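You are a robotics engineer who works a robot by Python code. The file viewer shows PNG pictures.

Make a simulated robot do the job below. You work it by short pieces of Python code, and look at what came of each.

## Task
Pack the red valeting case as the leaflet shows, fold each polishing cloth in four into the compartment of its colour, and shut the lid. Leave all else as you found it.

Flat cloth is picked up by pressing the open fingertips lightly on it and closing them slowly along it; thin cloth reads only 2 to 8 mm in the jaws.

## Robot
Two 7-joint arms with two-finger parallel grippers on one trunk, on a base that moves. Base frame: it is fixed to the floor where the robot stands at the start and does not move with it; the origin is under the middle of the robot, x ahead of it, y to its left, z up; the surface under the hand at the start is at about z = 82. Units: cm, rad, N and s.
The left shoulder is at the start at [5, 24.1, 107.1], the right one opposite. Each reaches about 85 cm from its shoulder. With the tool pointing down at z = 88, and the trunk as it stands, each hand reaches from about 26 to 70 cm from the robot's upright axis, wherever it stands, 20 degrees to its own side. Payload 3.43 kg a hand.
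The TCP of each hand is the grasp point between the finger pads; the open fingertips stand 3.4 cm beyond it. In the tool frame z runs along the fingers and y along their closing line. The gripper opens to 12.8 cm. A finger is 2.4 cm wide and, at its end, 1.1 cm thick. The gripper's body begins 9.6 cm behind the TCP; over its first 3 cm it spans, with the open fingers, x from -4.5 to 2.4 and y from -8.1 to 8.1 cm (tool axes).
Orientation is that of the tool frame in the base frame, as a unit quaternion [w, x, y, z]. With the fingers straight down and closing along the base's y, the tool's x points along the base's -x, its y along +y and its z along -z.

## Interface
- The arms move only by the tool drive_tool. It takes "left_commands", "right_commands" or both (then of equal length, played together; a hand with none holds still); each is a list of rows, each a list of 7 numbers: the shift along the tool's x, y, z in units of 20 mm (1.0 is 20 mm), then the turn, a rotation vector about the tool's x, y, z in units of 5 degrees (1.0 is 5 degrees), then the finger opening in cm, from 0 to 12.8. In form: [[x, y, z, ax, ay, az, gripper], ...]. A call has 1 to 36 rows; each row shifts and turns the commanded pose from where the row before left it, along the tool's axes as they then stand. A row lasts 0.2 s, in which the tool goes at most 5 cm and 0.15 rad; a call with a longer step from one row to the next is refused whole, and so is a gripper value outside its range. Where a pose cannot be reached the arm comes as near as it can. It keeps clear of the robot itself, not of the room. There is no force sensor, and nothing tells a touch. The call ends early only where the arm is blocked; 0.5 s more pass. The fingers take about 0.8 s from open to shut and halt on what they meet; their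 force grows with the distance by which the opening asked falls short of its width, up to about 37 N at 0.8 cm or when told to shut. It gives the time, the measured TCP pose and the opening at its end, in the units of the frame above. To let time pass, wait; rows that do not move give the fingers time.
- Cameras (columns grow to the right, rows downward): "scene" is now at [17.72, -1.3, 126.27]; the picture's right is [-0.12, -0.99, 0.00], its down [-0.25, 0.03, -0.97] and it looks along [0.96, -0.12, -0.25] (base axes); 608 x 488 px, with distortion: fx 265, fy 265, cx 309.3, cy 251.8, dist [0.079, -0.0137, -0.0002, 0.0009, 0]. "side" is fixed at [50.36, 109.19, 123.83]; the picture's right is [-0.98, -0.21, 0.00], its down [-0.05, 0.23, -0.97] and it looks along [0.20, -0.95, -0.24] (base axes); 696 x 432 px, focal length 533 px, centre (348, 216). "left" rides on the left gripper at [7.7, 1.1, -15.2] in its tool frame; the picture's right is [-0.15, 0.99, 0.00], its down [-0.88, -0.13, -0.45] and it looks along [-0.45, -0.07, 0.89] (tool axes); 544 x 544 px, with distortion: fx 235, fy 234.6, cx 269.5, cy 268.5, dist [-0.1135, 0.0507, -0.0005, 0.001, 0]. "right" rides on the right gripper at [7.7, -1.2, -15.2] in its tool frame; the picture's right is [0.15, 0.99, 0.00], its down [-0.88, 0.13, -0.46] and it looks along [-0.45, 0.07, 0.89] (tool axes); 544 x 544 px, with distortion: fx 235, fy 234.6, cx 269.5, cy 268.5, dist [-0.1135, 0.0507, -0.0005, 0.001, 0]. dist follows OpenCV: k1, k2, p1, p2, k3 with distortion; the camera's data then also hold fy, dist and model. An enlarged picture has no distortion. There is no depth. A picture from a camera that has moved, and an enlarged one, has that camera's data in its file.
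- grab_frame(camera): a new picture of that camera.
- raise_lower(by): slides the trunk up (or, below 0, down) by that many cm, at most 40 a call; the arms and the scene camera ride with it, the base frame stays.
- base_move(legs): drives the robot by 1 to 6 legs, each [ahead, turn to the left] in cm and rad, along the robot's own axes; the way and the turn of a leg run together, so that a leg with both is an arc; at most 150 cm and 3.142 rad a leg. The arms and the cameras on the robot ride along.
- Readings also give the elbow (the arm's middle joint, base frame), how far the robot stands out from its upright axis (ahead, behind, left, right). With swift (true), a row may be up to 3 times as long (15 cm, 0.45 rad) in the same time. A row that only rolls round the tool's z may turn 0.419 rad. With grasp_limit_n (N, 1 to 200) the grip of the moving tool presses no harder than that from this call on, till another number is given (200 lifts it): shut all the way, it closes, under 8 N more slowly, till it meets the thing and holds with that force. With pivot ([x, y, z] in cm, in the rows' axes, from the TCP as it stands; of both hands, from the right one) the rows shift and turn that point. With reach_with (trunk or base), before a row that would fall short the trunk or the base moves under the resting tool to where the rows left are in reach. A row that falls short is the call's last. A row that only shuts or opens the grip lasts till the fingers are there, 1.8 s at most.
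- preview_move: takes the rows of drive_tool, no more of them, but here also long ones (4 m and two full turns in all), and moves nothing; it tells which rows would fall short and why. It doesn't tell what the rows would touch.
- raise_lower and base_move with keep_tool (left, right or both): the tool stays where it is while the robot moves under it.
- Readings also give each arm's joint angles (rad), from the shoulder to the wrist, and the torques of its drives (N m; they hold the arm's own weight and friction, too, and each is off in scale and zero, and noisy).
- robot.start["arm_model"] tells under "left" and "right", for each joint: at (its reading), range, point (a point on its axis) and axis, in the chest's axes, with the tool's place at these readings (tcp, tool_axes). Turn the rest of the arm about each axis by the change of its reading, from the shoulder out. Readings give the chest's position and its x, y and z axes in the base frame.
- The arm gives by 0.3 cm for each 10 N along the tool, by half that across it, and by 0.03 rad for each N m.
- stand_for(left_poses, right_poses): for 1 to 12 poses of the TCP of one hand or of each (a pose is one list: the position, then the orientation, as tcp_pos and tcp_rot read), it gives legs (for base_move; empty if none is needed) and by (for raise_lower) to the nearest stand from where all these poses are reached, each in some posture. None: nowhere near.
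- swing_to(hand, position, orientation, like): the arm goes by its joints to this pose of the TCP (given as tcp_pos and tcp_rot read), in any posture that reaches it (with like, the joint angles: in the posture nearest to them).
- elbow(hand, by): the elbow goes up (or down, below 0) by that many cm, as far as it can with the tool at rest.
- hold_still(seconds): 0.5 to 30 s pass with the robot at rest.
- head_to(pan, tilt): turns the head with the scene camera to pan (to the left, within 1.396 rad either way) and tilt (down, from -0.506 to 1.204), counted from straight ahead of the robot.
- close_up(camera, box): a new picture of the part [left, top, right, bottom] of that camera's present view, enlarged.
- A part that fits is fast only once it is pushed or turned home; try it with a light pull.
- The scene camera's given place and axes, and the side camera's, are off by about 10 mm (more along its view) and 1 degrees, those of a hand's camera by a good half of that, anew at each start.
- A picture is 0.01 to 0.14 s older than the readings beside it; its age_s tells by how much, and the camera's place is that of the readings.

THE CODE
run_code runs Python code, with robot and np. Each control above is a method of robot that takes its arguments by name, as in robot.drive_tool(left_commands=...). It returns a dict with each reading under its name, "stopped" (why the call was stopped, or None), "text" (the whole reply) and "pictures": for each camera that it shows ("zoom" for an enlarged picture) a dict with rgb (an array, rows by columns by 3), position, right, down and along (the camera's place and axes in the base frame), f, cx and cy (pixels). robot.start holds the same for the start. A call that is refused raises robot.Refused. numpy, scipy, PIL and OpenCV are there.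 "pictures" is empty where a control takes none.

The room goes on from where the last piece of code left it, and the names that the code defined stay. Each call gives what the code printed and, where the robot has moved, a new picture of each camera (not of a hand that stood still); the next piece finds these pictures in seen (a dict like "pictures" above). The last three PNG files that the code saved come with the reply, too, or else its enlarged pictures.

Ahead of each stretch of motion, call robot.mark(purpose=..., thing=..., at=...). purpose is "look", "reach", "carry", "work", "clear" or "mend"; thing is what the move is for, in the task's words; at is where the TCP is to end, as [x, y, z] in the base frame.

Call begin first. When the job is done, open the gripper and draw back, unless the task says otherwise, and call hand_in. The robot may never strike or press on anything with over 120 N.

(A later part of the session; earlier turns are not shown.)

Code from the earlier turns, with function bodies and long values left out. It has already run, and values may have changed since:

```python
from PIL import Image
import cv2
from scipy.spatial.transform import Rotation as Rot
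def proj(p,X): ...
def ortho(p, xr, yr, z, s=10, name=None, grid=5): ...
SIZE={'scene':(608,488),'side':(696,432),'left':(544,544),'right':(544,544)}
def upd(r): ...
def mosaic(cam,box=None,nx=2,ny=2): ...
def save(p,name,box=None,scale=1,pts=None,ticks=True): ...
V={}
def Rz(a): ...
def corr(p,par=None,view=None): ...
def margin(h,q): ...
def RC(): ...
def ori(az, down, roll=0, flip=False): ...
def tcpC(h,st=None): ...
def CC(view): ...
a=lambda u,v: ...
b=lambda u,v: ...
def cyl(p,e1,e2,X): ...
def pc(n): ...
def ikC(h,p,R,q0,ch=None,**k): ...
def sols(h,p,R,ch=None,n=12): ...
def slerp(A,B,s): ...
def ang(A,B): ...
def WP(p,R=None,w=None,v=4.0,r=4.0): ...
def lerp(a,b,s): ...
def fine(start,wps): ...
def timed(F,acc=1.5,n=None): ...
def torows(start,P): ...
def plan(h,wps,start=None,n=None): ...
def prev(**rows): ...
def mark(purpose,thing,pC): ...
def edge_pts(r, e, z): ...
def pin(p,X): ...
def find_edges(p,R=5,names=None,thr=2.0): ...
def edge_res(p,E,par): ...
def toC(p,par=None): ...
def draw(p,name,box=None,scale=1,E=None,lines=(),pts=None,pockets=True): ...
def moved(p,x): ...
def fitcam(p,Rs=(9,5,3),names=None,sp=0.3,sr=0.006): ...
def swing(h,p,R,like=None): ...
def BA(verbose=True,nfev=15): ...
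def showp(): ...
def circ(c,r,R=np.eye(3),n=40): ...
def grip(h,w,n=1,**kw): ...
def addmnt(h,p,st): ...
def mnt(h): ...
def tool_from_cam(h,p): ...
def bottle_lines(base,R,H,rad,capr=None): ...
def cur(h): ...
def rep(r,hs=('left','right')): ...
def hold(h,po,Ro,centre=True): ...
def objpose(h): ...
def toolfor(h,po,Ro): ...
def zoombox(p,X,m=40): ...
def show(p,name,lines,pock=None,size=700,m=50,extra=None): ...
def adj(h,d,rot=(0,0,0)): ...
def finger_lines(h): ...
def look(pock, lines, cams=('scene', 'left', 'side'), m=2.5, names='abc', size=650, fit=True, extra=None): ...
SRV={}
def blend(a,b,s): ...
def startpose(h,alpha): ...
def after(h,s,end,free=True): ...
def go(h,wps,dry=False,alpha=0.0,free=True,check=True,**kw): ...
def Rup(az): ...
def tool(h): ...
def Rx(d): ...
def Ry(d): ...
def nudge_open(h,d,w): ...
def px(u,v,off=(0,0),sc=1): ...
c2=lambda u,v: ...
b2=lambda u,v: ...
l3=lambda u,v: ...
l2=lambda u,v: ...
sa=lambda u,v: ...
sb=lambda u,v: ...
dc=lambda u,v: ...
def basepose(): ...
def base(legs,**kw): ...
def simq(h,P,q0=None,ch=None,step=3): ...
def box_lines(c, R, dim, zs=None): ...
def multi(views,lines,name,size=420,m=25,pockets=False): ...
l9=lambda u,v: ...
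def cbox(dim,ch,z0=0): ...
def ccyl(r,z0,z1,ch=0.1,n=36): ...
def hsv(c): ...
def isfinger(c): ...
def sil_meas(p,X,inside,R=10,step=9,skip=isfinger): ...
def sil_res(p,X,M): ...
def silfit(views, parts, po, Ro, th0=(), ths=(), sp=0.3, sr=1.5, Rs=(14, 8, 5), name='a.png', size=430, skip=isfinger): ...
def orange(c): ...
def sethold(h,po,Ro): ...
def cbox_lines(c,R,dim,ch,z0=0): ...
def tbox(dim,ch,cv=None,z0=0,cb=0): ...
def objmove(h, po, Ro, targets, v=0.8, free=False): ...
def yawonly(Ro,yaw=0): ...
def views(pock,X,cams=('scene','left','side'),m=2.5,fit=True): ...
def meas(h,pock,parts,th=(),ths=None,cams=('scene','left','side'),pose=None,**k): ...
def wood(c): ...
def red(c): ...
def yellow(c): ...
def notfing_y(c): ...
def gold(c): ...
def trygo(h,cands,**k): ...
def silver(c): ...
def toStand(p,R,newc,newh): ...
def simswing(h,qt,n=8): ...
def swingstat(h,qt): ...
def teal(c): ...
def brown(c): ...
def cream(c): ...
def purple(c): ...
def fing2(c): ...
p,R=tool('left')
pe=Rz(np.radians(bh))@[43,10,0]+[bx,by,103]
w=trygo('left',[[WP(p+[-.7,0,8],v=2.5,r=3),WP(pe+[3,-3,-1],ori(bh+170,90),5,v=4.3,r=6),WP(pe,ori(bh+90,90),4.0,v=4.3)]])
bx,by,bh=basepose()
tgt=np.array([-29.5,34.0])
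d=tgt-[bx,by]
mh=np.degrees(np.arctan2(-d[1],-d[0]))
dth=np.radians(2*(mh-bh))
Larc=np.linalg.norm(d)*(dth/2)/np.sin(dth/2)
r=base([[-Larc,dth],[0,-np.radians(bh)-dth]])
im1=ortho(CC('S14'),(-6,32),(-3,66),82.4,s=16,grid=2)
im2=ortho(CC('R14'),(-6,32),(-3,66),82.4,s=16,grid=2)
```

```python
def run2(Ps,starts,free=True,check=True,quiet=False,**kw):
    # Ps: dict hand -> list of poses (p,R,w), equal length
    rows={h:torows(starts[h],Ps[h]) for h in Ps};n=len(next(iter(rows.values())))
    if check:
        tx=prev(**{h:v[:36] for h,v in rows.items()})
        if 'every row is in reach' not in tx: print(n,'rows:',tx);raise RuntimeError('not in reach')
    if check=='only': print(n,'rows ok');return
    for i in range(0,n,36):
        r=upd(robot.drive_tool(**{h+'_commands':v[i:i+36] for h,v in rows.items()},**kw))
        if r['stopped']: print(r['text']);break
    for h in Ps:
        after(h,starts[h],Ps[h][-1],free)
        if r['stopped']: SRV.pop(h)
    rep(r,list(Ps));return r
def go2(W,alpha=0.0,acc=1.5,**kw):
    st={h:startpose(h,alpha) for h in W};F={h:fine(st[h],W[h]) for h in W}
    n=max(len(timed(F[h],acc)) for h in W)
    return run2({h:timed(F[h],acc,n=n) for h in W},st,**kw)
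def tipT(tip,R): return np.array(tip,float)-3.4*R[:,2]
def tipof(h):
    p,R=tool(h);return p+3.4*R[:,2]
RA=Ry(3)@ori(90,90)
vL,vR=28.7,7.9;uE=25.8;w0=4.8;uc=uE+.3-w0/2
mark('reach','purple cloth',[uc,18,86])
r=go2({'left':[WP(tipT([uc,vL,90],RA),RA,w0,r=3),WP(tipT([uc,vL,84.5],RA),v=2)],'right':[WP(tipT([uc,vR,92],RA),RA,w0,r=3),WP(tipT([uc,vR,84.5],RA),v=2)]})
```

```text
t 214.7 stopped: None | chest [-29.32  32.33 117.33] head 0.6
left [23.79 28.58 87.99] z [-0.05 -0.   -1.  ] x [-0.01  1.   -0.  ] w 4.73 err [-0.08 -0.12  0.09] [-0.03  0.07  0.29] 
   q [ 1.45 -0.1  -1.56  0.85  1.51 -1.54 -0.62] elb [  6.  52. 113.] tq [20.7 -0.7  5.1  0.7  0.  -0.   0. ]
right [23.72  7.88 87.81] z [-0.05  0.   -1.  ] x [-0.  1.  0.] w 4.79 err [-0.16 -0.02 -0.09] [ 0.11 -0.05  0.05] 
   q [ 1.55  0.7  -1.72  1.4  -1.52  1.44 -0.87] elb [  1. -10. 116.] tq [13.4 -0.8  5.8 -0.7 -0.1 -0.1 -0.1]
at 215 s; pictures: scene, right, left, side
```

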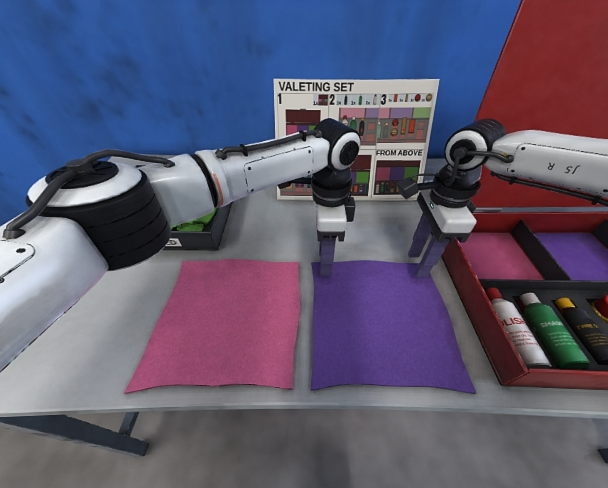

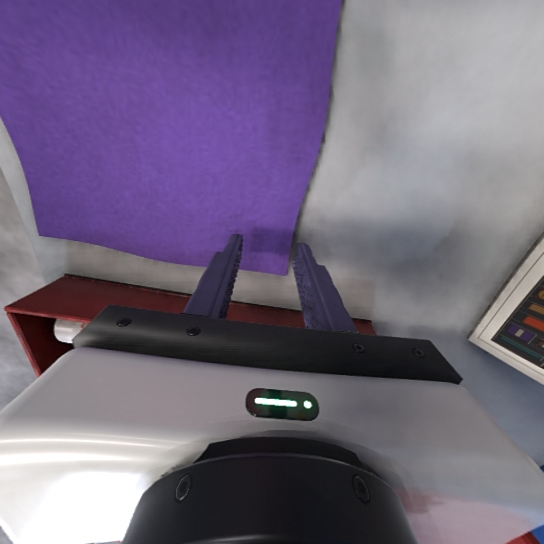

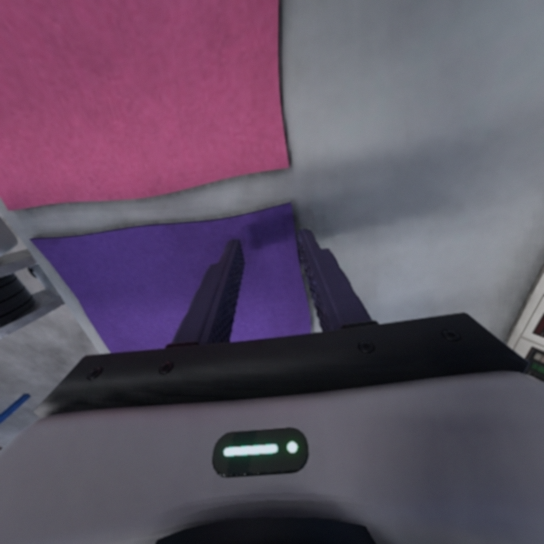

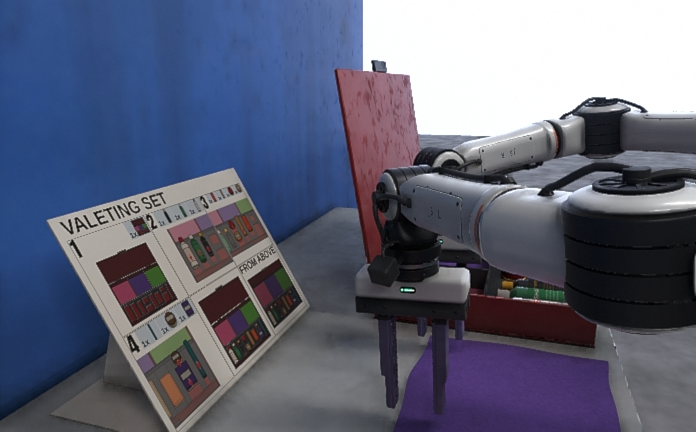

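```python
def zat(cam,X,rad,name=None,lines=None,size=None):
    f=robot.grab_frame(camera=cam)['pictures'][cam];f['cam']=cam;q=toC(corr(f));uv=proj(q,X)[0];W,H=SIZE[cam];pad=rad*f['f']/np.linalg.norm(np.array(X)-q['position'])
    asp=W/H;bx=[max(0,uv[0]-pad*asp),max(0,uv[1]-pad),min(W,uv[0]+pad*asp),min(H,uv[1]+pad)]
    p=CC(mosaic(cam,bx,1,1))
    if name: draw(p,name,lines=lines or [],pockets=False,scale=1 if size is None else size/p['rgb'].shape[1])
    return p
def tile(ps,name,h=380):
    Image.fromarray(np.hstack([np.pad(cv2.resize(p['rgb'],None,fx=h/p['rgb'].shape[0],fy=h/p['rgb'].shape[0],interpolation=cv2.INTER_AREA)[:h],((0,0),(0,4),(0,0))) for p in ps])).save(name)
mark('work','purple cloth',[uc,18,85.4])
r=go2({'left':[WP(tipT([uc,vL,82.0],RA),RA,v=.8)],'right':[WP(tipT([uc,vR,82.0],RA),RA,v=.8)]},alpha=.4,free=False)
print(tipof('left'),tipof('right'))
tile([zat('side',[23,28,83],4),zat('side',[23,8,83],4)],'a.png')
```

```text
t 215.9 stopped: None | chest [-29.43  32.41 117.21] head 0.6
left [23.67 28.64 85.82] z [-0.05 -0.   -1.  ] x [ 0.  1. -0.] w 4.7 err [-0.21 -0.06  0.42] [-0.21 -0.02 -0.23] 
   q [ 1.41 -0.11 -1.57  0.82  1.48 -1.5  -0.65] elb [  6.  51. 112.] tq [16.6 -1.1  3.2  0.6 -0.2  0.2  0.1]
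right [23.84  7.72 85.62] z [-0.05  0.   -1.  ] x [-0.  1.  0.] w 4.79 err [-0.04 -0.18  0.22] [ 0.14 -0.09  0.01] 
   q [ 1.5   0.69 -1.73  1.36 -1.54  1.4  -0.89] elb [  2. -10. 115.] tq [12.3 -1.8  5.1 -0.7  0.  -0.3 -0.1]
[23.49 28.63 82.42] [23.66  7.73 82.23]
at 216 s; pictures: scene, right, left, side, a.png
```

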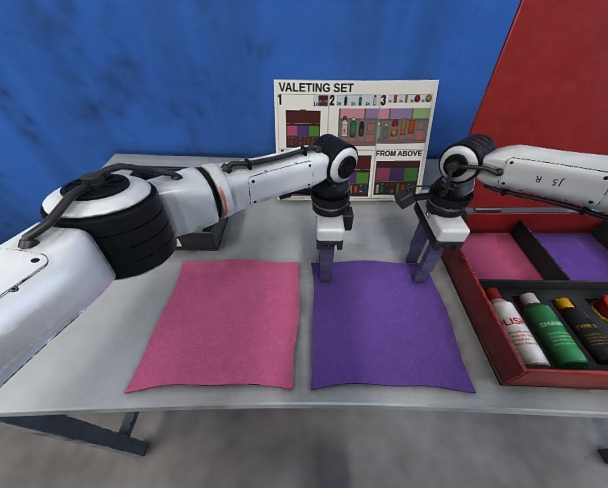

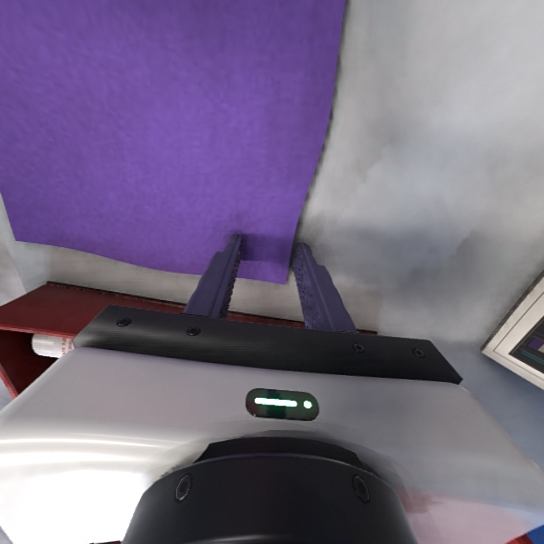

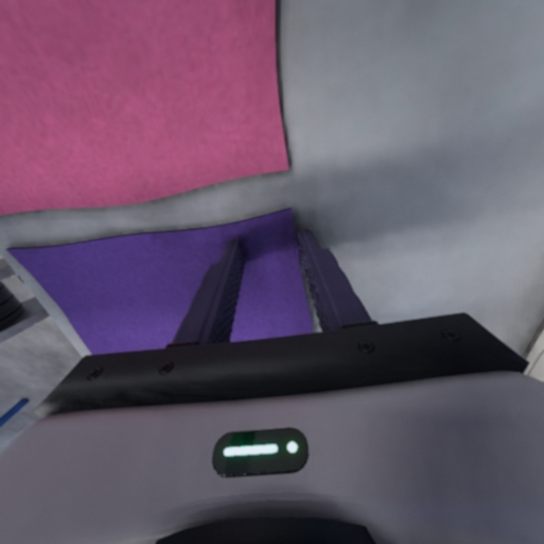

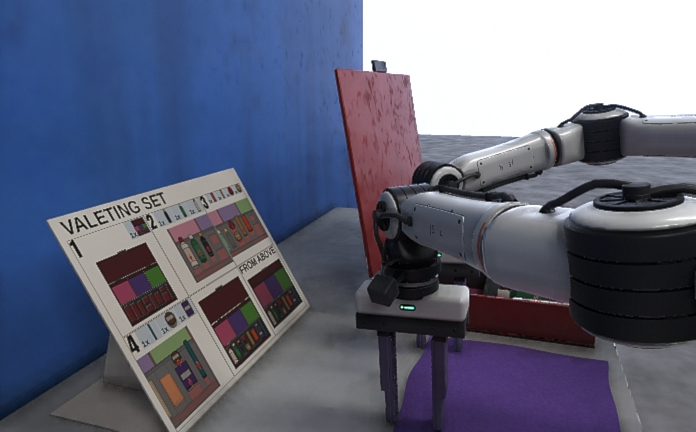

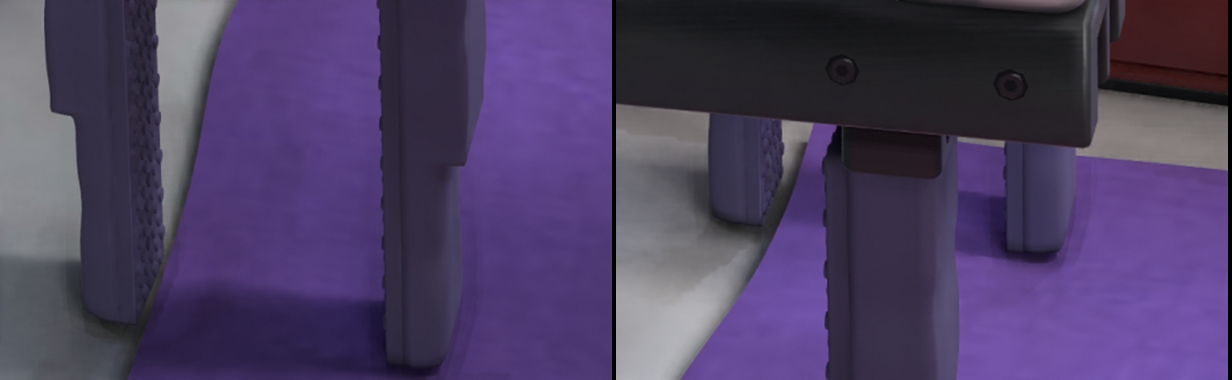

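```python
def close_rows(hs,w1,step=.4,dz={},R1={},dtip={},**kw):
    st={h:startpose(h,0) for h in hs};n=max(1,int(np.floor(max(st[h][2]-w1 for h in hs)/step+1e-6)));Ps={}
    for h in hs:
        p,R,w=st[h];tip=p+3.4*R[:,2];P=[]
        for k in range(1,n+1):
            s=k/n;Rk=slerp(R,R1.get(h,R),min(1,2*s));P.append((tipT(tip+np.array([0,0,dz.get(h,0)])*min(1,2*s)+np.array(dtip.get(h,(0,0,0)))*s,Rk),Rk,w+(w1-w)*s))
        Ps[h]=P
    return run2(Ps,st,free=False,check=False,**kw)
RB=Ry(5)@ori(90,90)
r=close_rows(['left','right'],2.4,dz={'left':.05,'right':-.1},R1={'left':RB,'right':RB},grasp_limit_n=200)
tile([zat('side',[23,28,83.5],3.5),zat('right',[23,8,83],5)],'a.png')
```

```text
t 217.9 stopped: None | chest [-29.41  32.4  117.18] head 0.6
left [24.07 28.65 85.74] z [-0.08 -0.   -1.  ] x [ 0.  1. -0.] w 2.34 err [ 0.04 -0.09  0.33] [-0.17 -0.23 -0.04] 
   q [ 1.41 -0.15 -1.56  0.73  1.5  -1.53 -0.7 ] elb [  6.  51. 112.] tq [15.6 -1.2  2.6  0.6 -0.  -0.3  0. ]
right [23.89  7.96 85.58] z [-0.09 -0.   -1.  ] x [-0.  1. -0.] w 2.42 err [-0.14  0.06  0.27] [-0.02  0.1   0.11] 
   q [ 1.5   0.66 -1.73  1.31 -1.52  1.44 -0.91] elb [  2.  -9. 115.] tq [11.8 -1.3  4.4 -0.6  0.  -0.3 -0.1]
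at 218 s; pictures: scene, right, left, side, a.png
```

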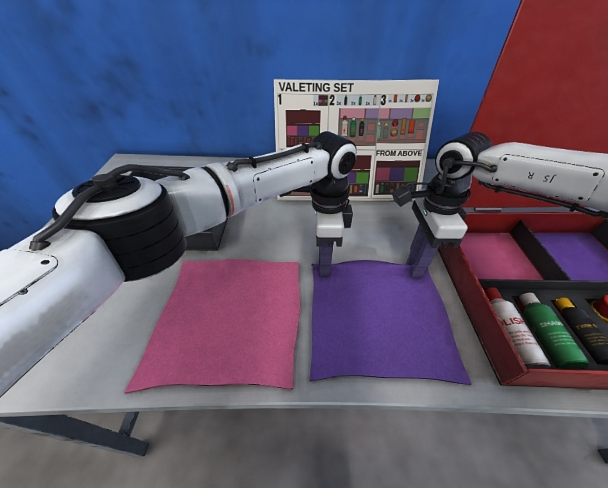

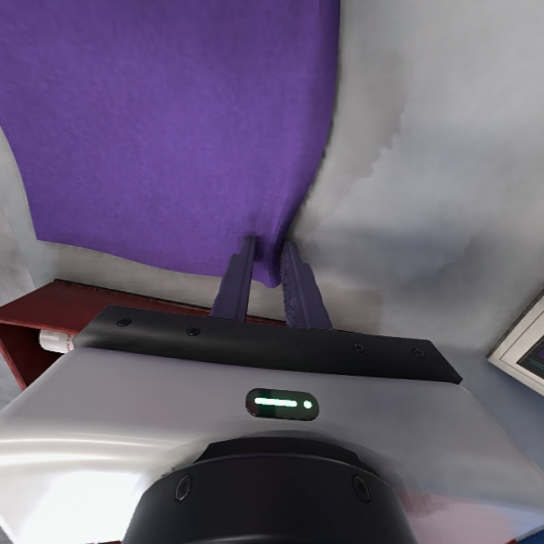

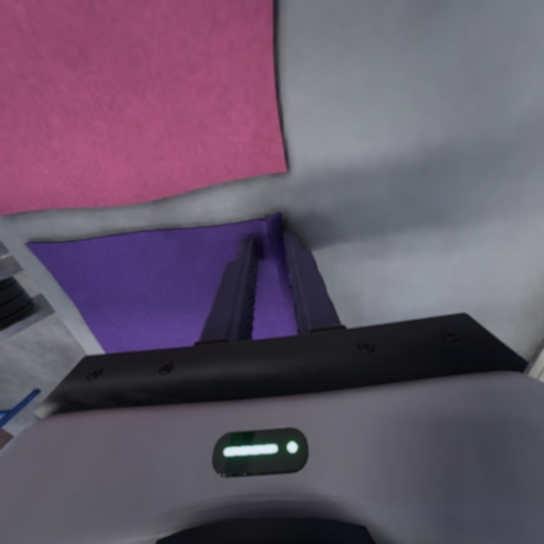

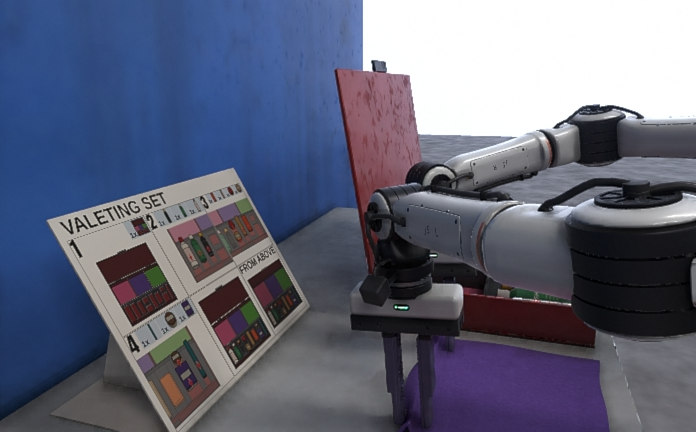

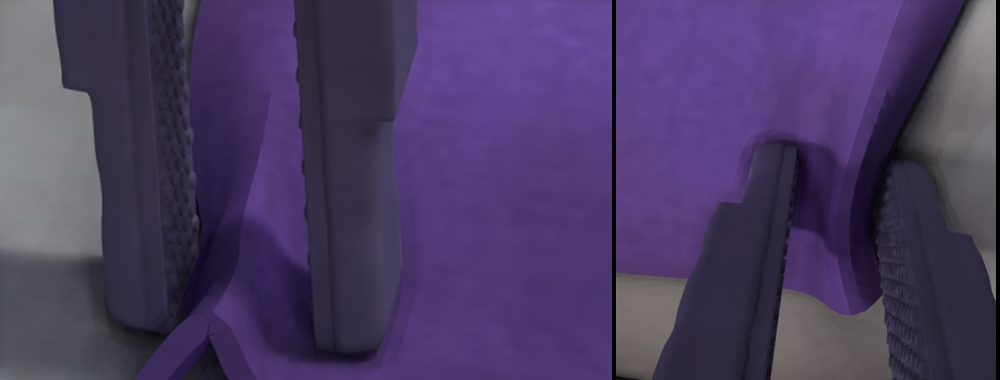

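```python
r=close_rows(['left','right'],0.0)
tile([zat('side',[23,28,83.5],3.5),zat('right',[23,8,83],5)],'a.png')
def top(name='b.png',ur=(-6,32),vr=(-1,36),z=82.4,s=14,cam='scene',n=(2,2),lines=None):
    f=robot.grab_frame(camera=cam)['pictures'][cam];f['cam']=cam;q=toC(corr(f));W,H=SIZE[cam]
    uv=proj(q,[[u,v,z] for u in np.linspace(*ur,4) for v in np.linspace(*vr,4)]);bx=[max(0,uv[:,0].min()-3),max(0,uv[:,1].min()-3),min(W,uv[:,0].max()+3),min(H,uv[:,1].max()+3)]
    p=CC(mosaic(cam,bx,*n));ortho(p,ur,vr,z,s=s,grid=2,name=name);return p
top();
```

```text
t 225.4 stopped: None | chest [-29.41  32.41 117.18] head 0.6
left [24.01 28.84 85.78] z [-0.09 -0.01 -1.  ] x [ 0.    1.   -0.01] w 0.44 err [-0.02  0.1   0.37] [-0.42  0.03 -0.28] 
   q [ 1.4  -0.14 -1.55  0.74  1.5  -1.53 -0.71] elb [  6.  50. 112.] tq [17.4 -0.8  3.1  0.3 -0.2 -0.3  0. ]
right [23.98  7.89 85.58] z [-0.09  0.   -1.  ] x [ 0.  1. -0.] w 0.72 err [-0.05 -0.    0.27] [-0.    0.23 -0.24] 
   q [ 1.5   0.65 -1.72  1.3  -1.51  1.44 -0.91] elb [  2.  -9. 115.] tq [10.8 -0.8  3.6 -0.8 -0.3 -0.3 -0.1]
at 225 s; pictures: scene, right, left, side, a.png, b.png
```

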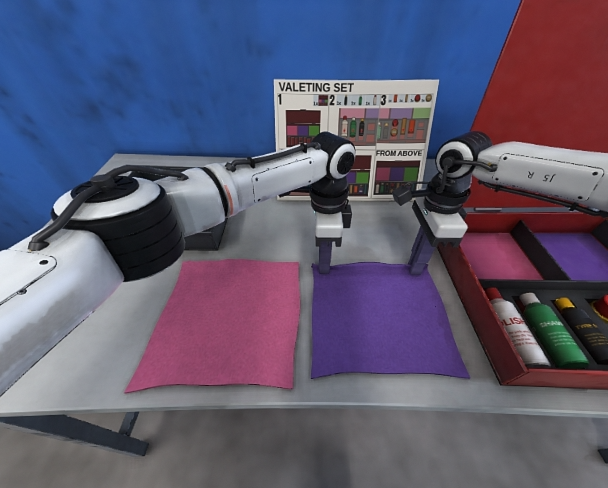

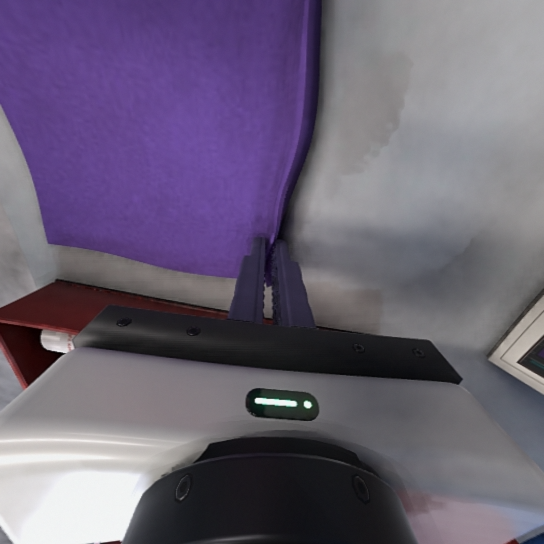

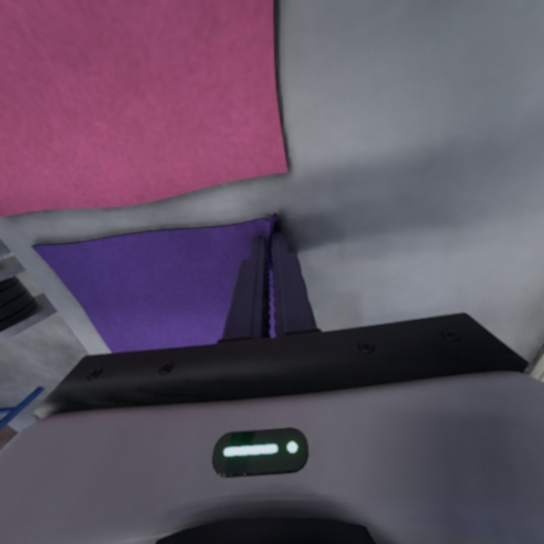

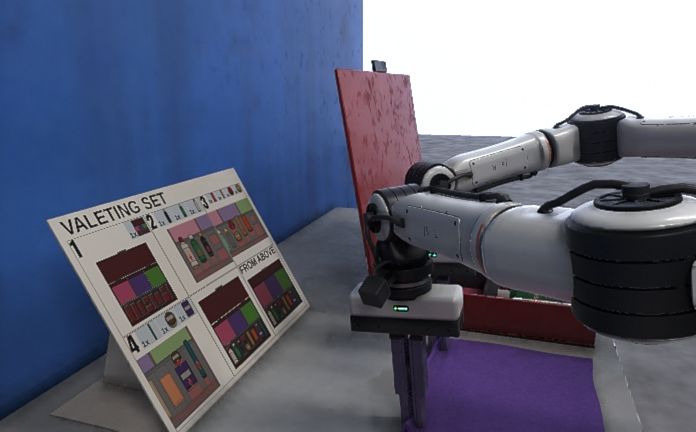

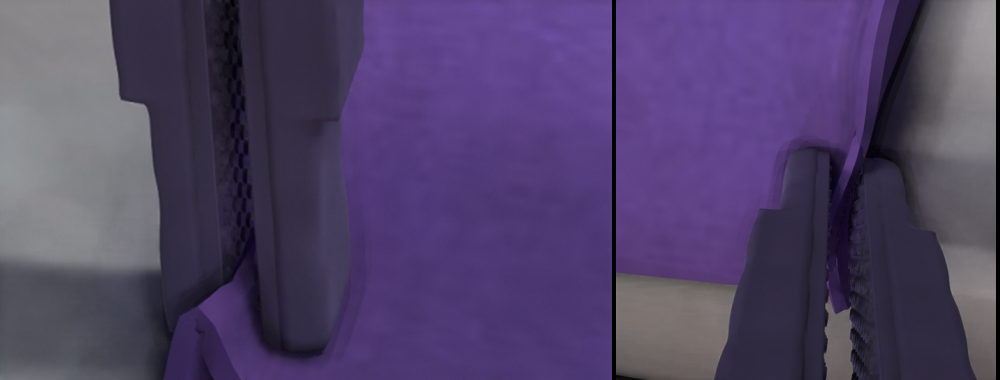

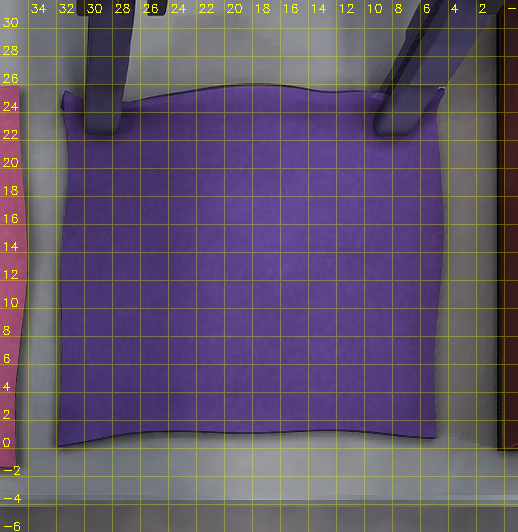

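```python
def arc(a,b,hgt,zend,R0,R1,v=2.0,z0=82.3):
    # tip from a to b (u,v) over a rounded peak
    a=np.array(a,float);b=np.array(b,float);w=[]
    for s,hh in((.07,.38),(.25,.78),(.5,1.0),(.75,.77),(.92,.37)):
        R=slerp(R0,R1,s);w.append(WP(tipT(np.r_[a+(b-a)*s,z0+hgt*hh],R),R,v=v,r=3))
    w.append(WP(tipT(np.r_[b,zend],R1),R1,v=v*.7));return w
RE=Ry(-20)@ori(90,90)
mark('work','purple cloth',[4,18,87])
W={h:arc([23.7,v],[5.2,v+.1],8.0,83.7,RB,RE) for h,v in(('left',vL),('right',vR))}
r=go2(W)
top()
tile([zat('side',[7,20,84],8),zat('right',[5,8,83],7)],'a.png')
```

```text
14 rows: right hand would fall short: row 13, 14 (row 13: joint 4 at its end (1 is at the shoulder); short by 0.4 cm and 0.0 rad; the last pose is in reach with the trunk moved by 5.0 cm; with reach_with the robot looks for a place from which the rows are in reach)
Traceback (most recent call last):
  File "code92", line 11, in <module>
    r=go2(W)
  File "code88", line 19, in go2
    return run2({h:timed(F[h],acc,n=n) for h in W},st,**kw)
  File "code88", line 7, in run2
    if 'every row is in reach' not in tx: print(n,'rows:',tx);raise RuntimeError('not in reach')
                                                              ^^^^^^^^^^^^^^^^^^^^^^^^^^^^^^^^^^
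RuntimeError: not in reach
at 225 s; pictures: scene, side
```

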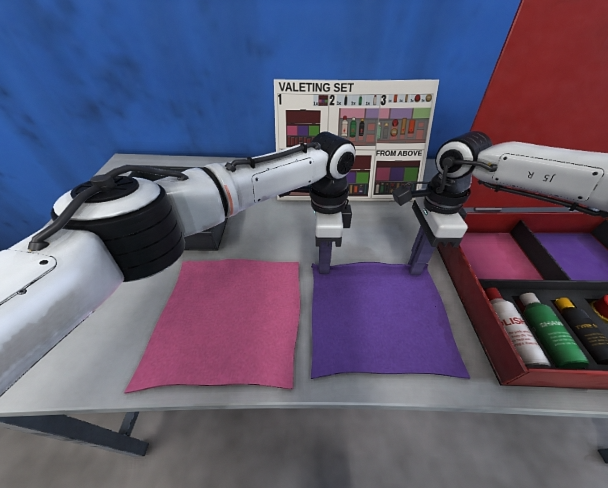

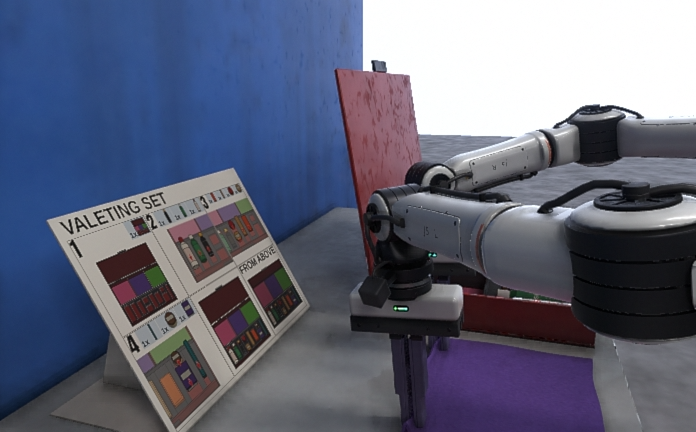

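```python
RE=Ry(-13)@ori(90,90)
W={h:arc([23.7,v],[5.2,v+.1],8.0,83.7,RB,RE) for h,v in(('left',vL),('right',vR))}
r=go2(W)
top()
tile([zat('side',[7,20,84],8),zat('right',[5,8,83],7)],'a.png')
```

```text
t 228.7 stopped: None | chest [-29.29  32.38 117.16] head 0.6
left [ 4.36 29.02 87.08] z [ 0.22 -0.   -0.98] x [ 0.  1. -0.] w 0.42 err [-0.07  0.22  0.07] [-0.1   0.32 -0.06] 
   q [ 1.46  0.1  -1.71  1.97  1.19 -1.54  0.31] elb [  6.  58. 113.] tq [14.8 -1.1  6.7  0.7 -0.1 -0.4 -0. ]
right [ 4.41  8.05 87.14] z [ 0.22 -0.   -0.98] x [ 0.  1. -0.] w 0.45 err [-0.02  0.05  0.13] [-0.24  0.24 -0.02] 
   q [ 1.51  1.2  -1.82  2.46 -2.05  1.34 -0.23] elb [-10. -20. 116.] tq [ 6.6 -0.6  4.6  0.7 -0.6  0.2 -0.1]
at 229 s; pictures: scene, right, left, side, b.png, a.png
```

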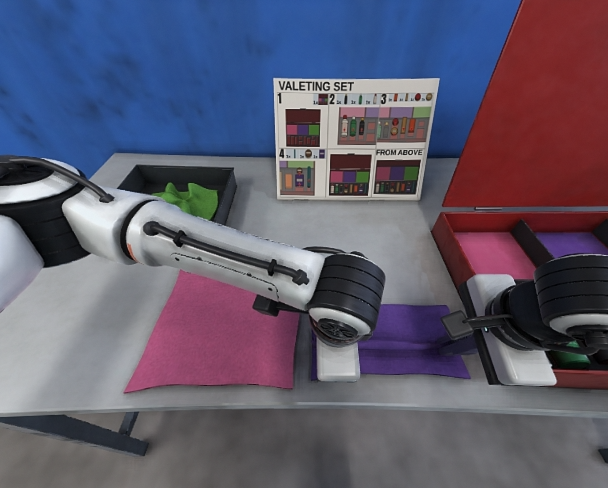

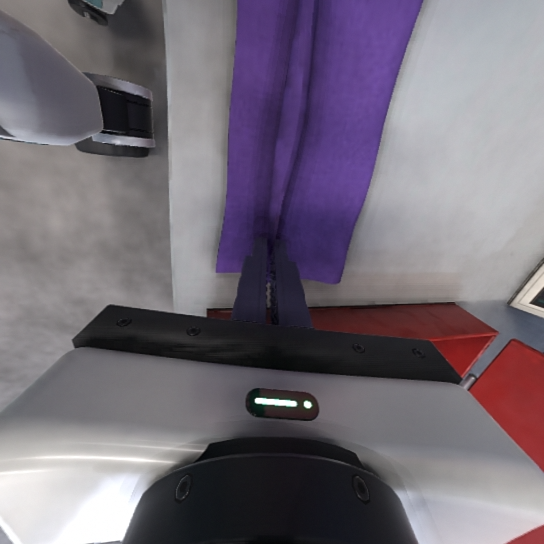

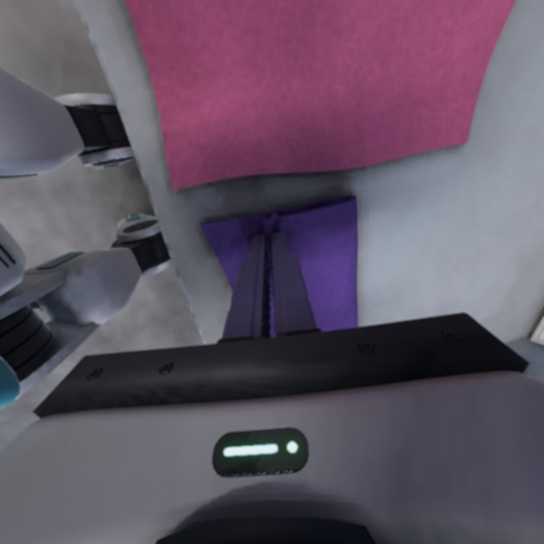

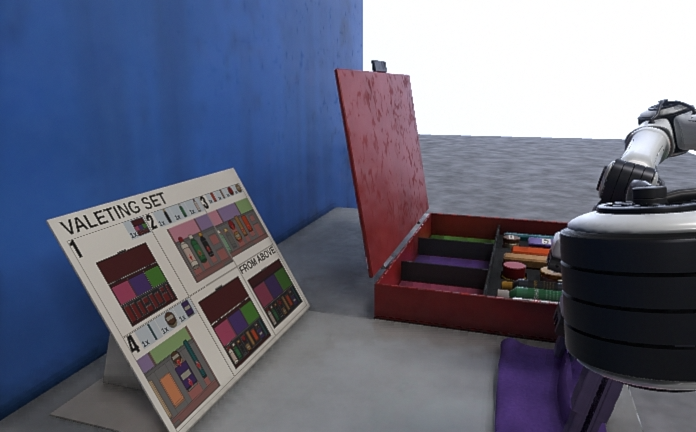

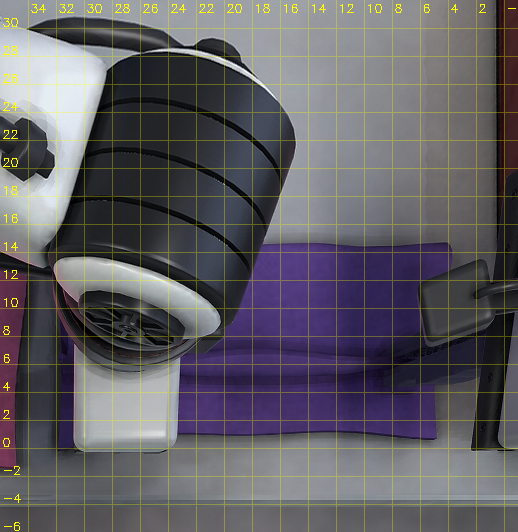

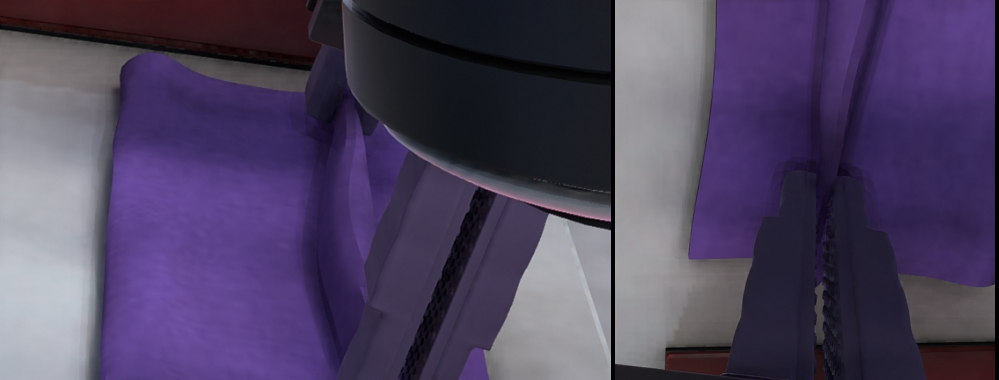

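```python
RF=Ry(-4)@ori(90,90)
mark('clear','purple cloth',[2,18,88])
r=go2({h:[WP(tipT([2.6,v,83.9],RF),RF,5.6,v=1.0)] for h,v in(('left',vL),('right',vR))})
tile([zat('left',[5,28,83],8),zat('right',[5,12,83],9)],'a.png')
```

```text
t 230.1 stopped: None | chest [-29.3   32.38 117.16] head 0.6
left [ 2.36 28.72 87.27] z [ 0.07 -0.   -1.  ] x [ 0.  1. -0.] w 5.63 err [-0.01  0.02 -0.02] [-0.21 -0.08 -0.1 ] 
   q [ 1.43  0.11 -1.66  1.93  1.33 -1.54  0.25] elb [  6.  58. 113.] tq [15.3 -1.   6.8  1.2 -0.2 -0.   0. ]
right [ 2.31  7.79 87.39] z [ 0.07  0.   -1.  ] x [0. 1. 0.] w 5.64 err [-0.06 -0.11  0.1 ] [ 0.07 -0.15 -0.12] 
   q [ 1.53  1.2  -1.79  2.42 -1.84  1.39 -0.31] elb [-10. -20. 116.] tq [ 6.8 -0.8  4.4  0.6 -0.1 -0.2 -0.1]
at 230 s; pictures: scene, right, left, side, a.png
```

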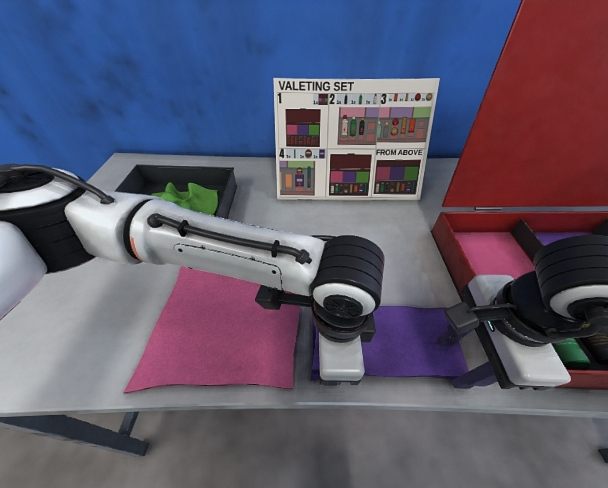

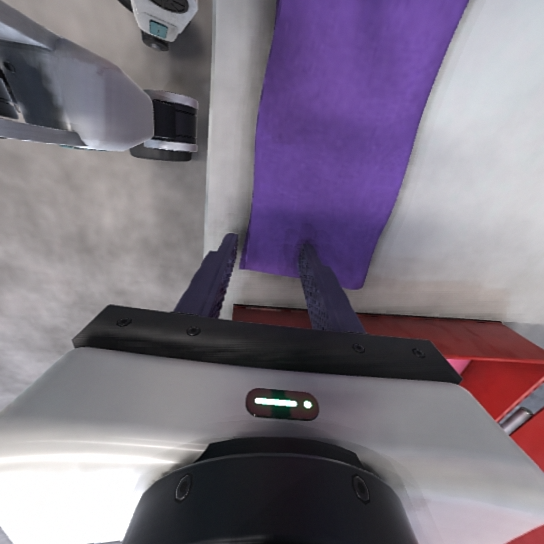

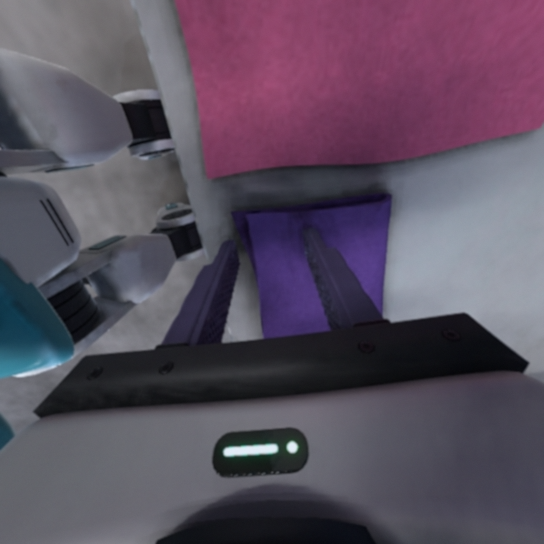

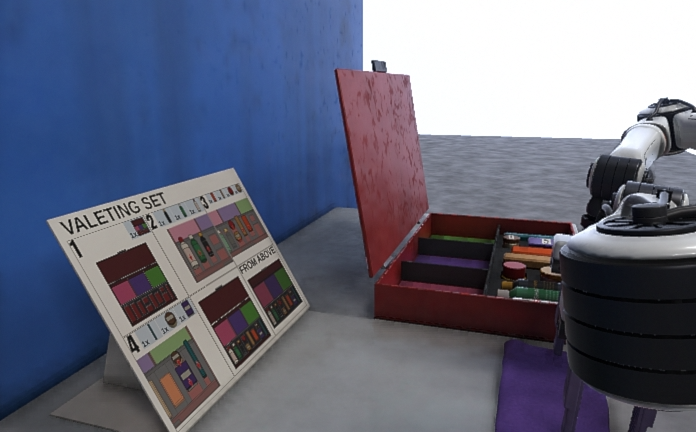

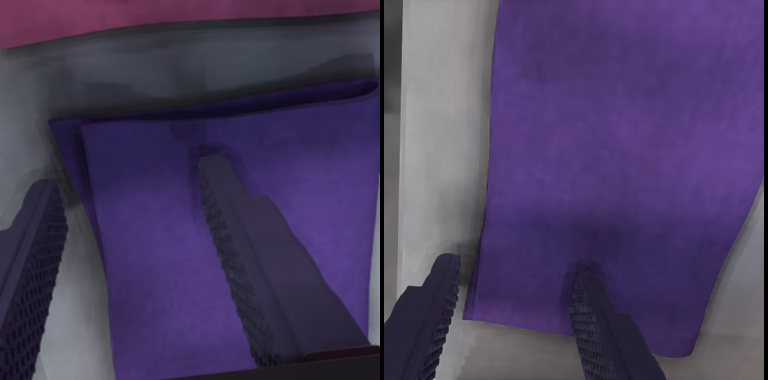

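```python
def pinchR(outdir,roll,xaz):
    # tool down, camera toward azimuth xaz, hand leaning by roll toward horizontal direction outdir
    o=np.array([outdir[0],outdir[1],0.]);o/=np.linalg.norm(o);return Rot.from_rotvec(np.cross([0,0,1],o)*np.radians(roll)).as_matrix()@ori(xaz,90)
R2f=pinchR([0,-1],7,180)
mark('reach','purple cloth',[7,7,88])
r=go2({'left':[WP(tipT([3,29,89],RF),v=2,r=3),WP(tipT([20,57,96],RA),RA,4.8)],'right':[WP(tipT([3,8,89],RF),v=2,r=2),WP(tipT([7.2,7.3,88],R2f),R2f,5.0,r=1),WP(tipT([7.2,7.0,85.5],R2f),v=2)]})
top(z=82.7)
tile([zat('side',[7,12,83],8),zat('right',[7,7,83],8)],'a.png')
```

```text
t 233.7 stopped: None | chest [-29.32  32.33 117.41] head 0.6
left [20.29 57.26 99.39] z [-0.05 -0.   -1.  ] x [-0.  1. -0.] w 4.9 err [ 0.11  0.26 -0.  ] [-0.27  0.15  0.11] 
   q [ 1.6   0.76 -1.44  1.55  1.63 -1.76 -0.79] elb [ -1.  76. 118.] tq [19.2 -0.3  7.2  0.2 -0.1 -0.   0. ]
right [ 7.02  6.6  88.92] z [-0.    0.12 -0.99] x [-1.  0.  0.] w 5.04 err [-0.18  0.01  0.05] [-0.05  0.2  -0.1 ] 
   q [ 1.57  1.21 -1.75  2.17 -1.61  1.32 -2.17] elb [-11. -20. 117.] tq [ 8.1 -0.5  5.6  0.2  0.  -0.2 -0. ]
at 234 s; pictures: scene, right, left, side, b.png, a.png
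```

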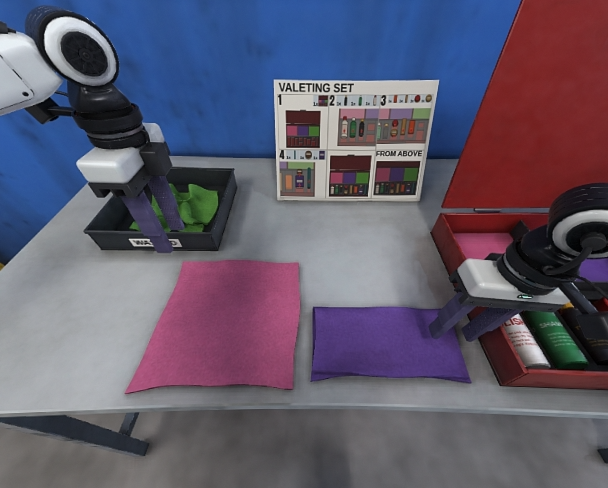

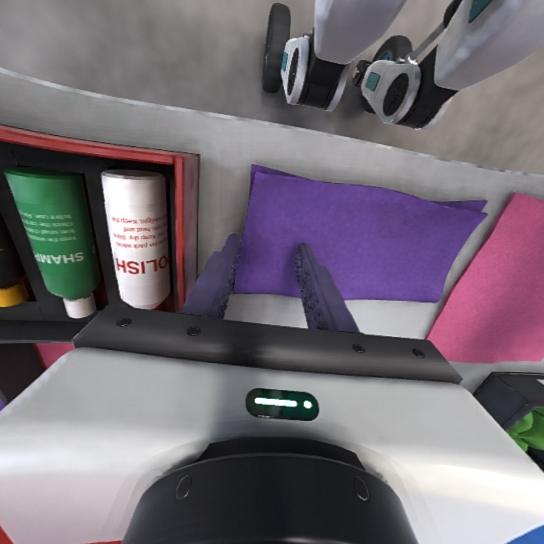

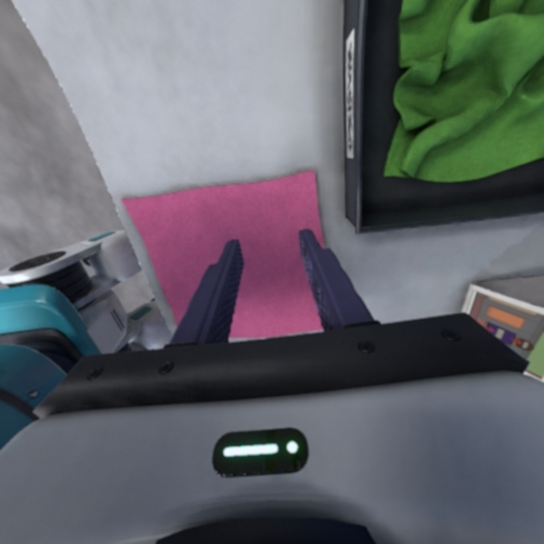

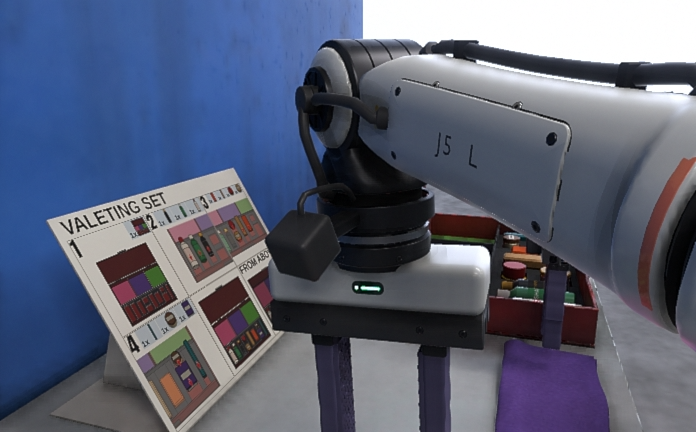

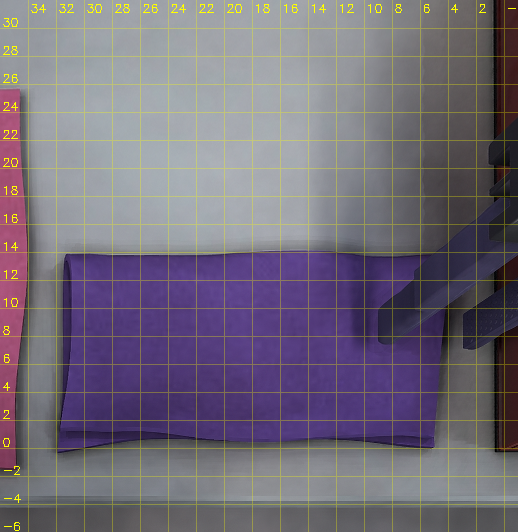

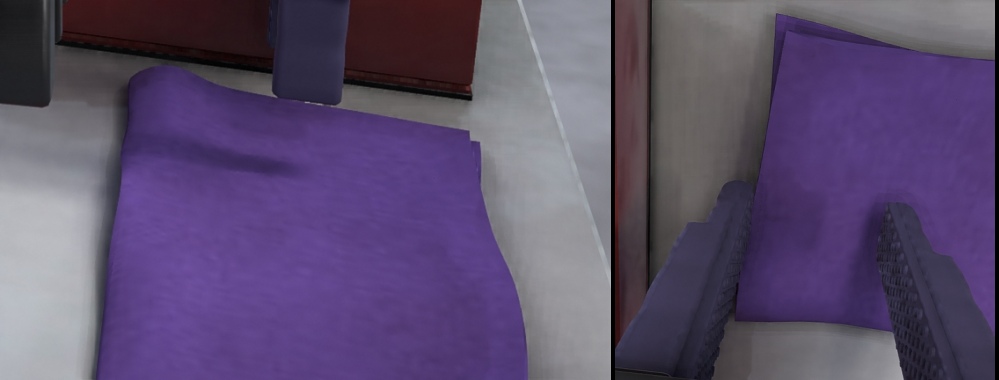

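```python
import inspect
top()
```

```text
at 234 s; pictures: b.png
```

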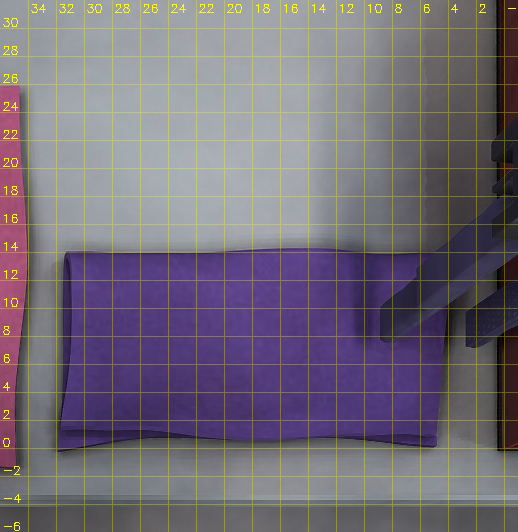

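```python
fs=[robot.grab_frame(camera=c)['pictures'][c] for c in ['scene','side','right','left']]
from PIL import Image
W=sum(f['rgb'].shape[1] for f in fs[:2]);im=np.zeros((488+544,max(W,1088),3),np.uint8)
im[:488,:608]=fs[0]['rgb'];im[:432,608:608+696]=fs[1]['rgb'];im[488:,:544]=fs[2]['rgb'];im[488:,544:1088]=fs[3]['rgb']
Image.fromarray(im).save('all.png')
print(tool('right'),tipof('right'))
```

```text
(array([ 7.02,  6.6 , 88.92]), array([[-1.  ,  0.  , -0.  ],
       [ 0.  ,  0.99,  0.12],
       [ 0.  ,  0.12, -0.99]])) [ 7.01  7.01 85.55]
at 234 s; pictures: all.png
```

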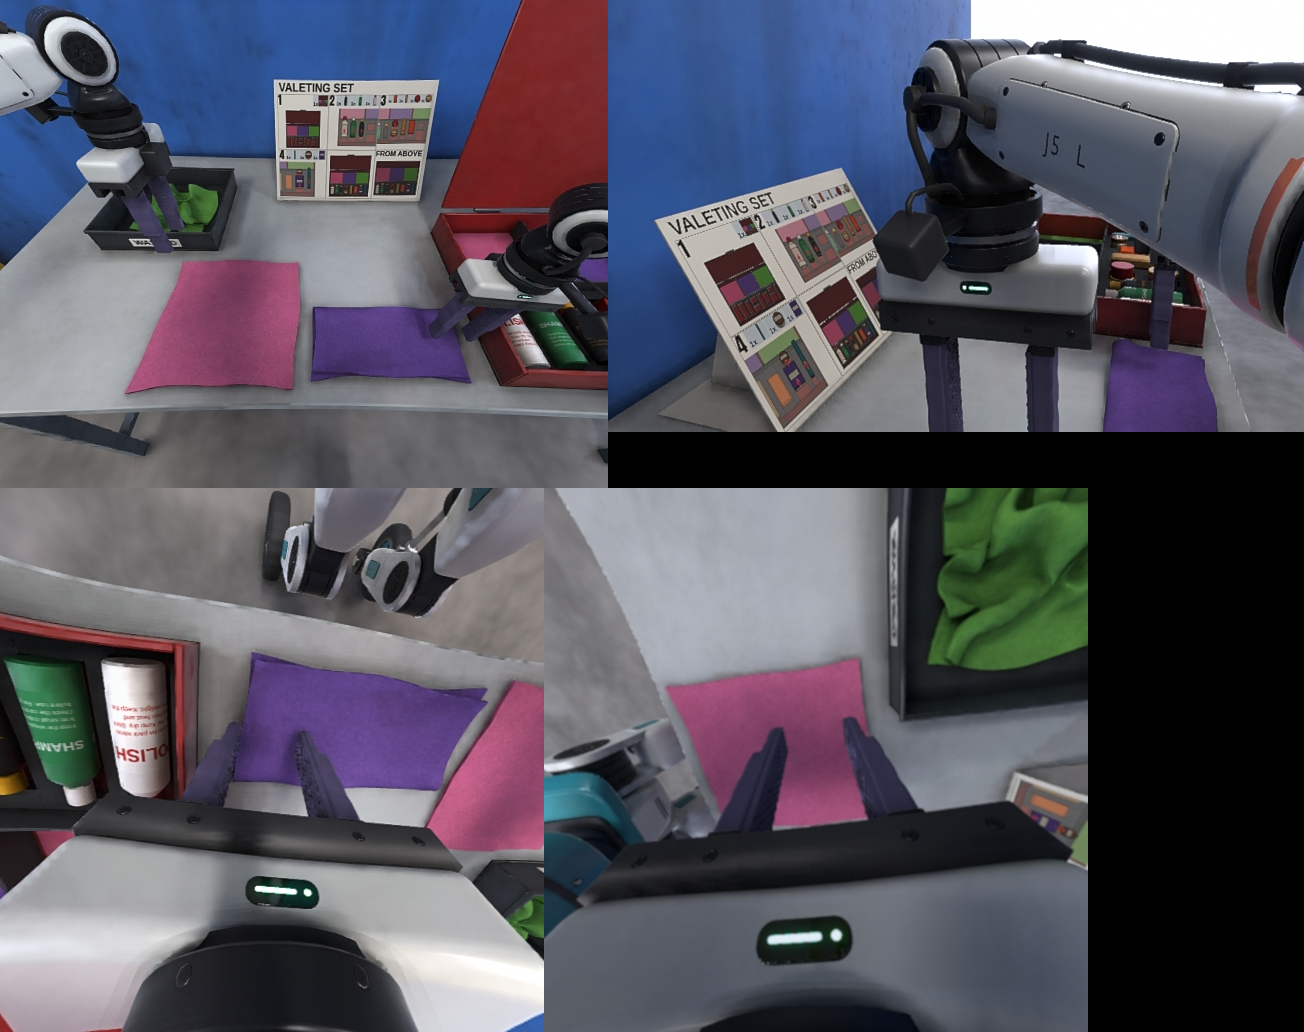

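```python
p=top('a.png',ur=(-2,16),vr=(-1,14),z=82.5,s=36,cam='right')
ps=[zat('right',[7,6,82.5],6),zat('scene',[7,6,82.5],6),zat('side',[7,6,83],6)]
tile(ps,'b.png',h=480)
```

```text
at 234 s; pictures: a.png, b.png
```

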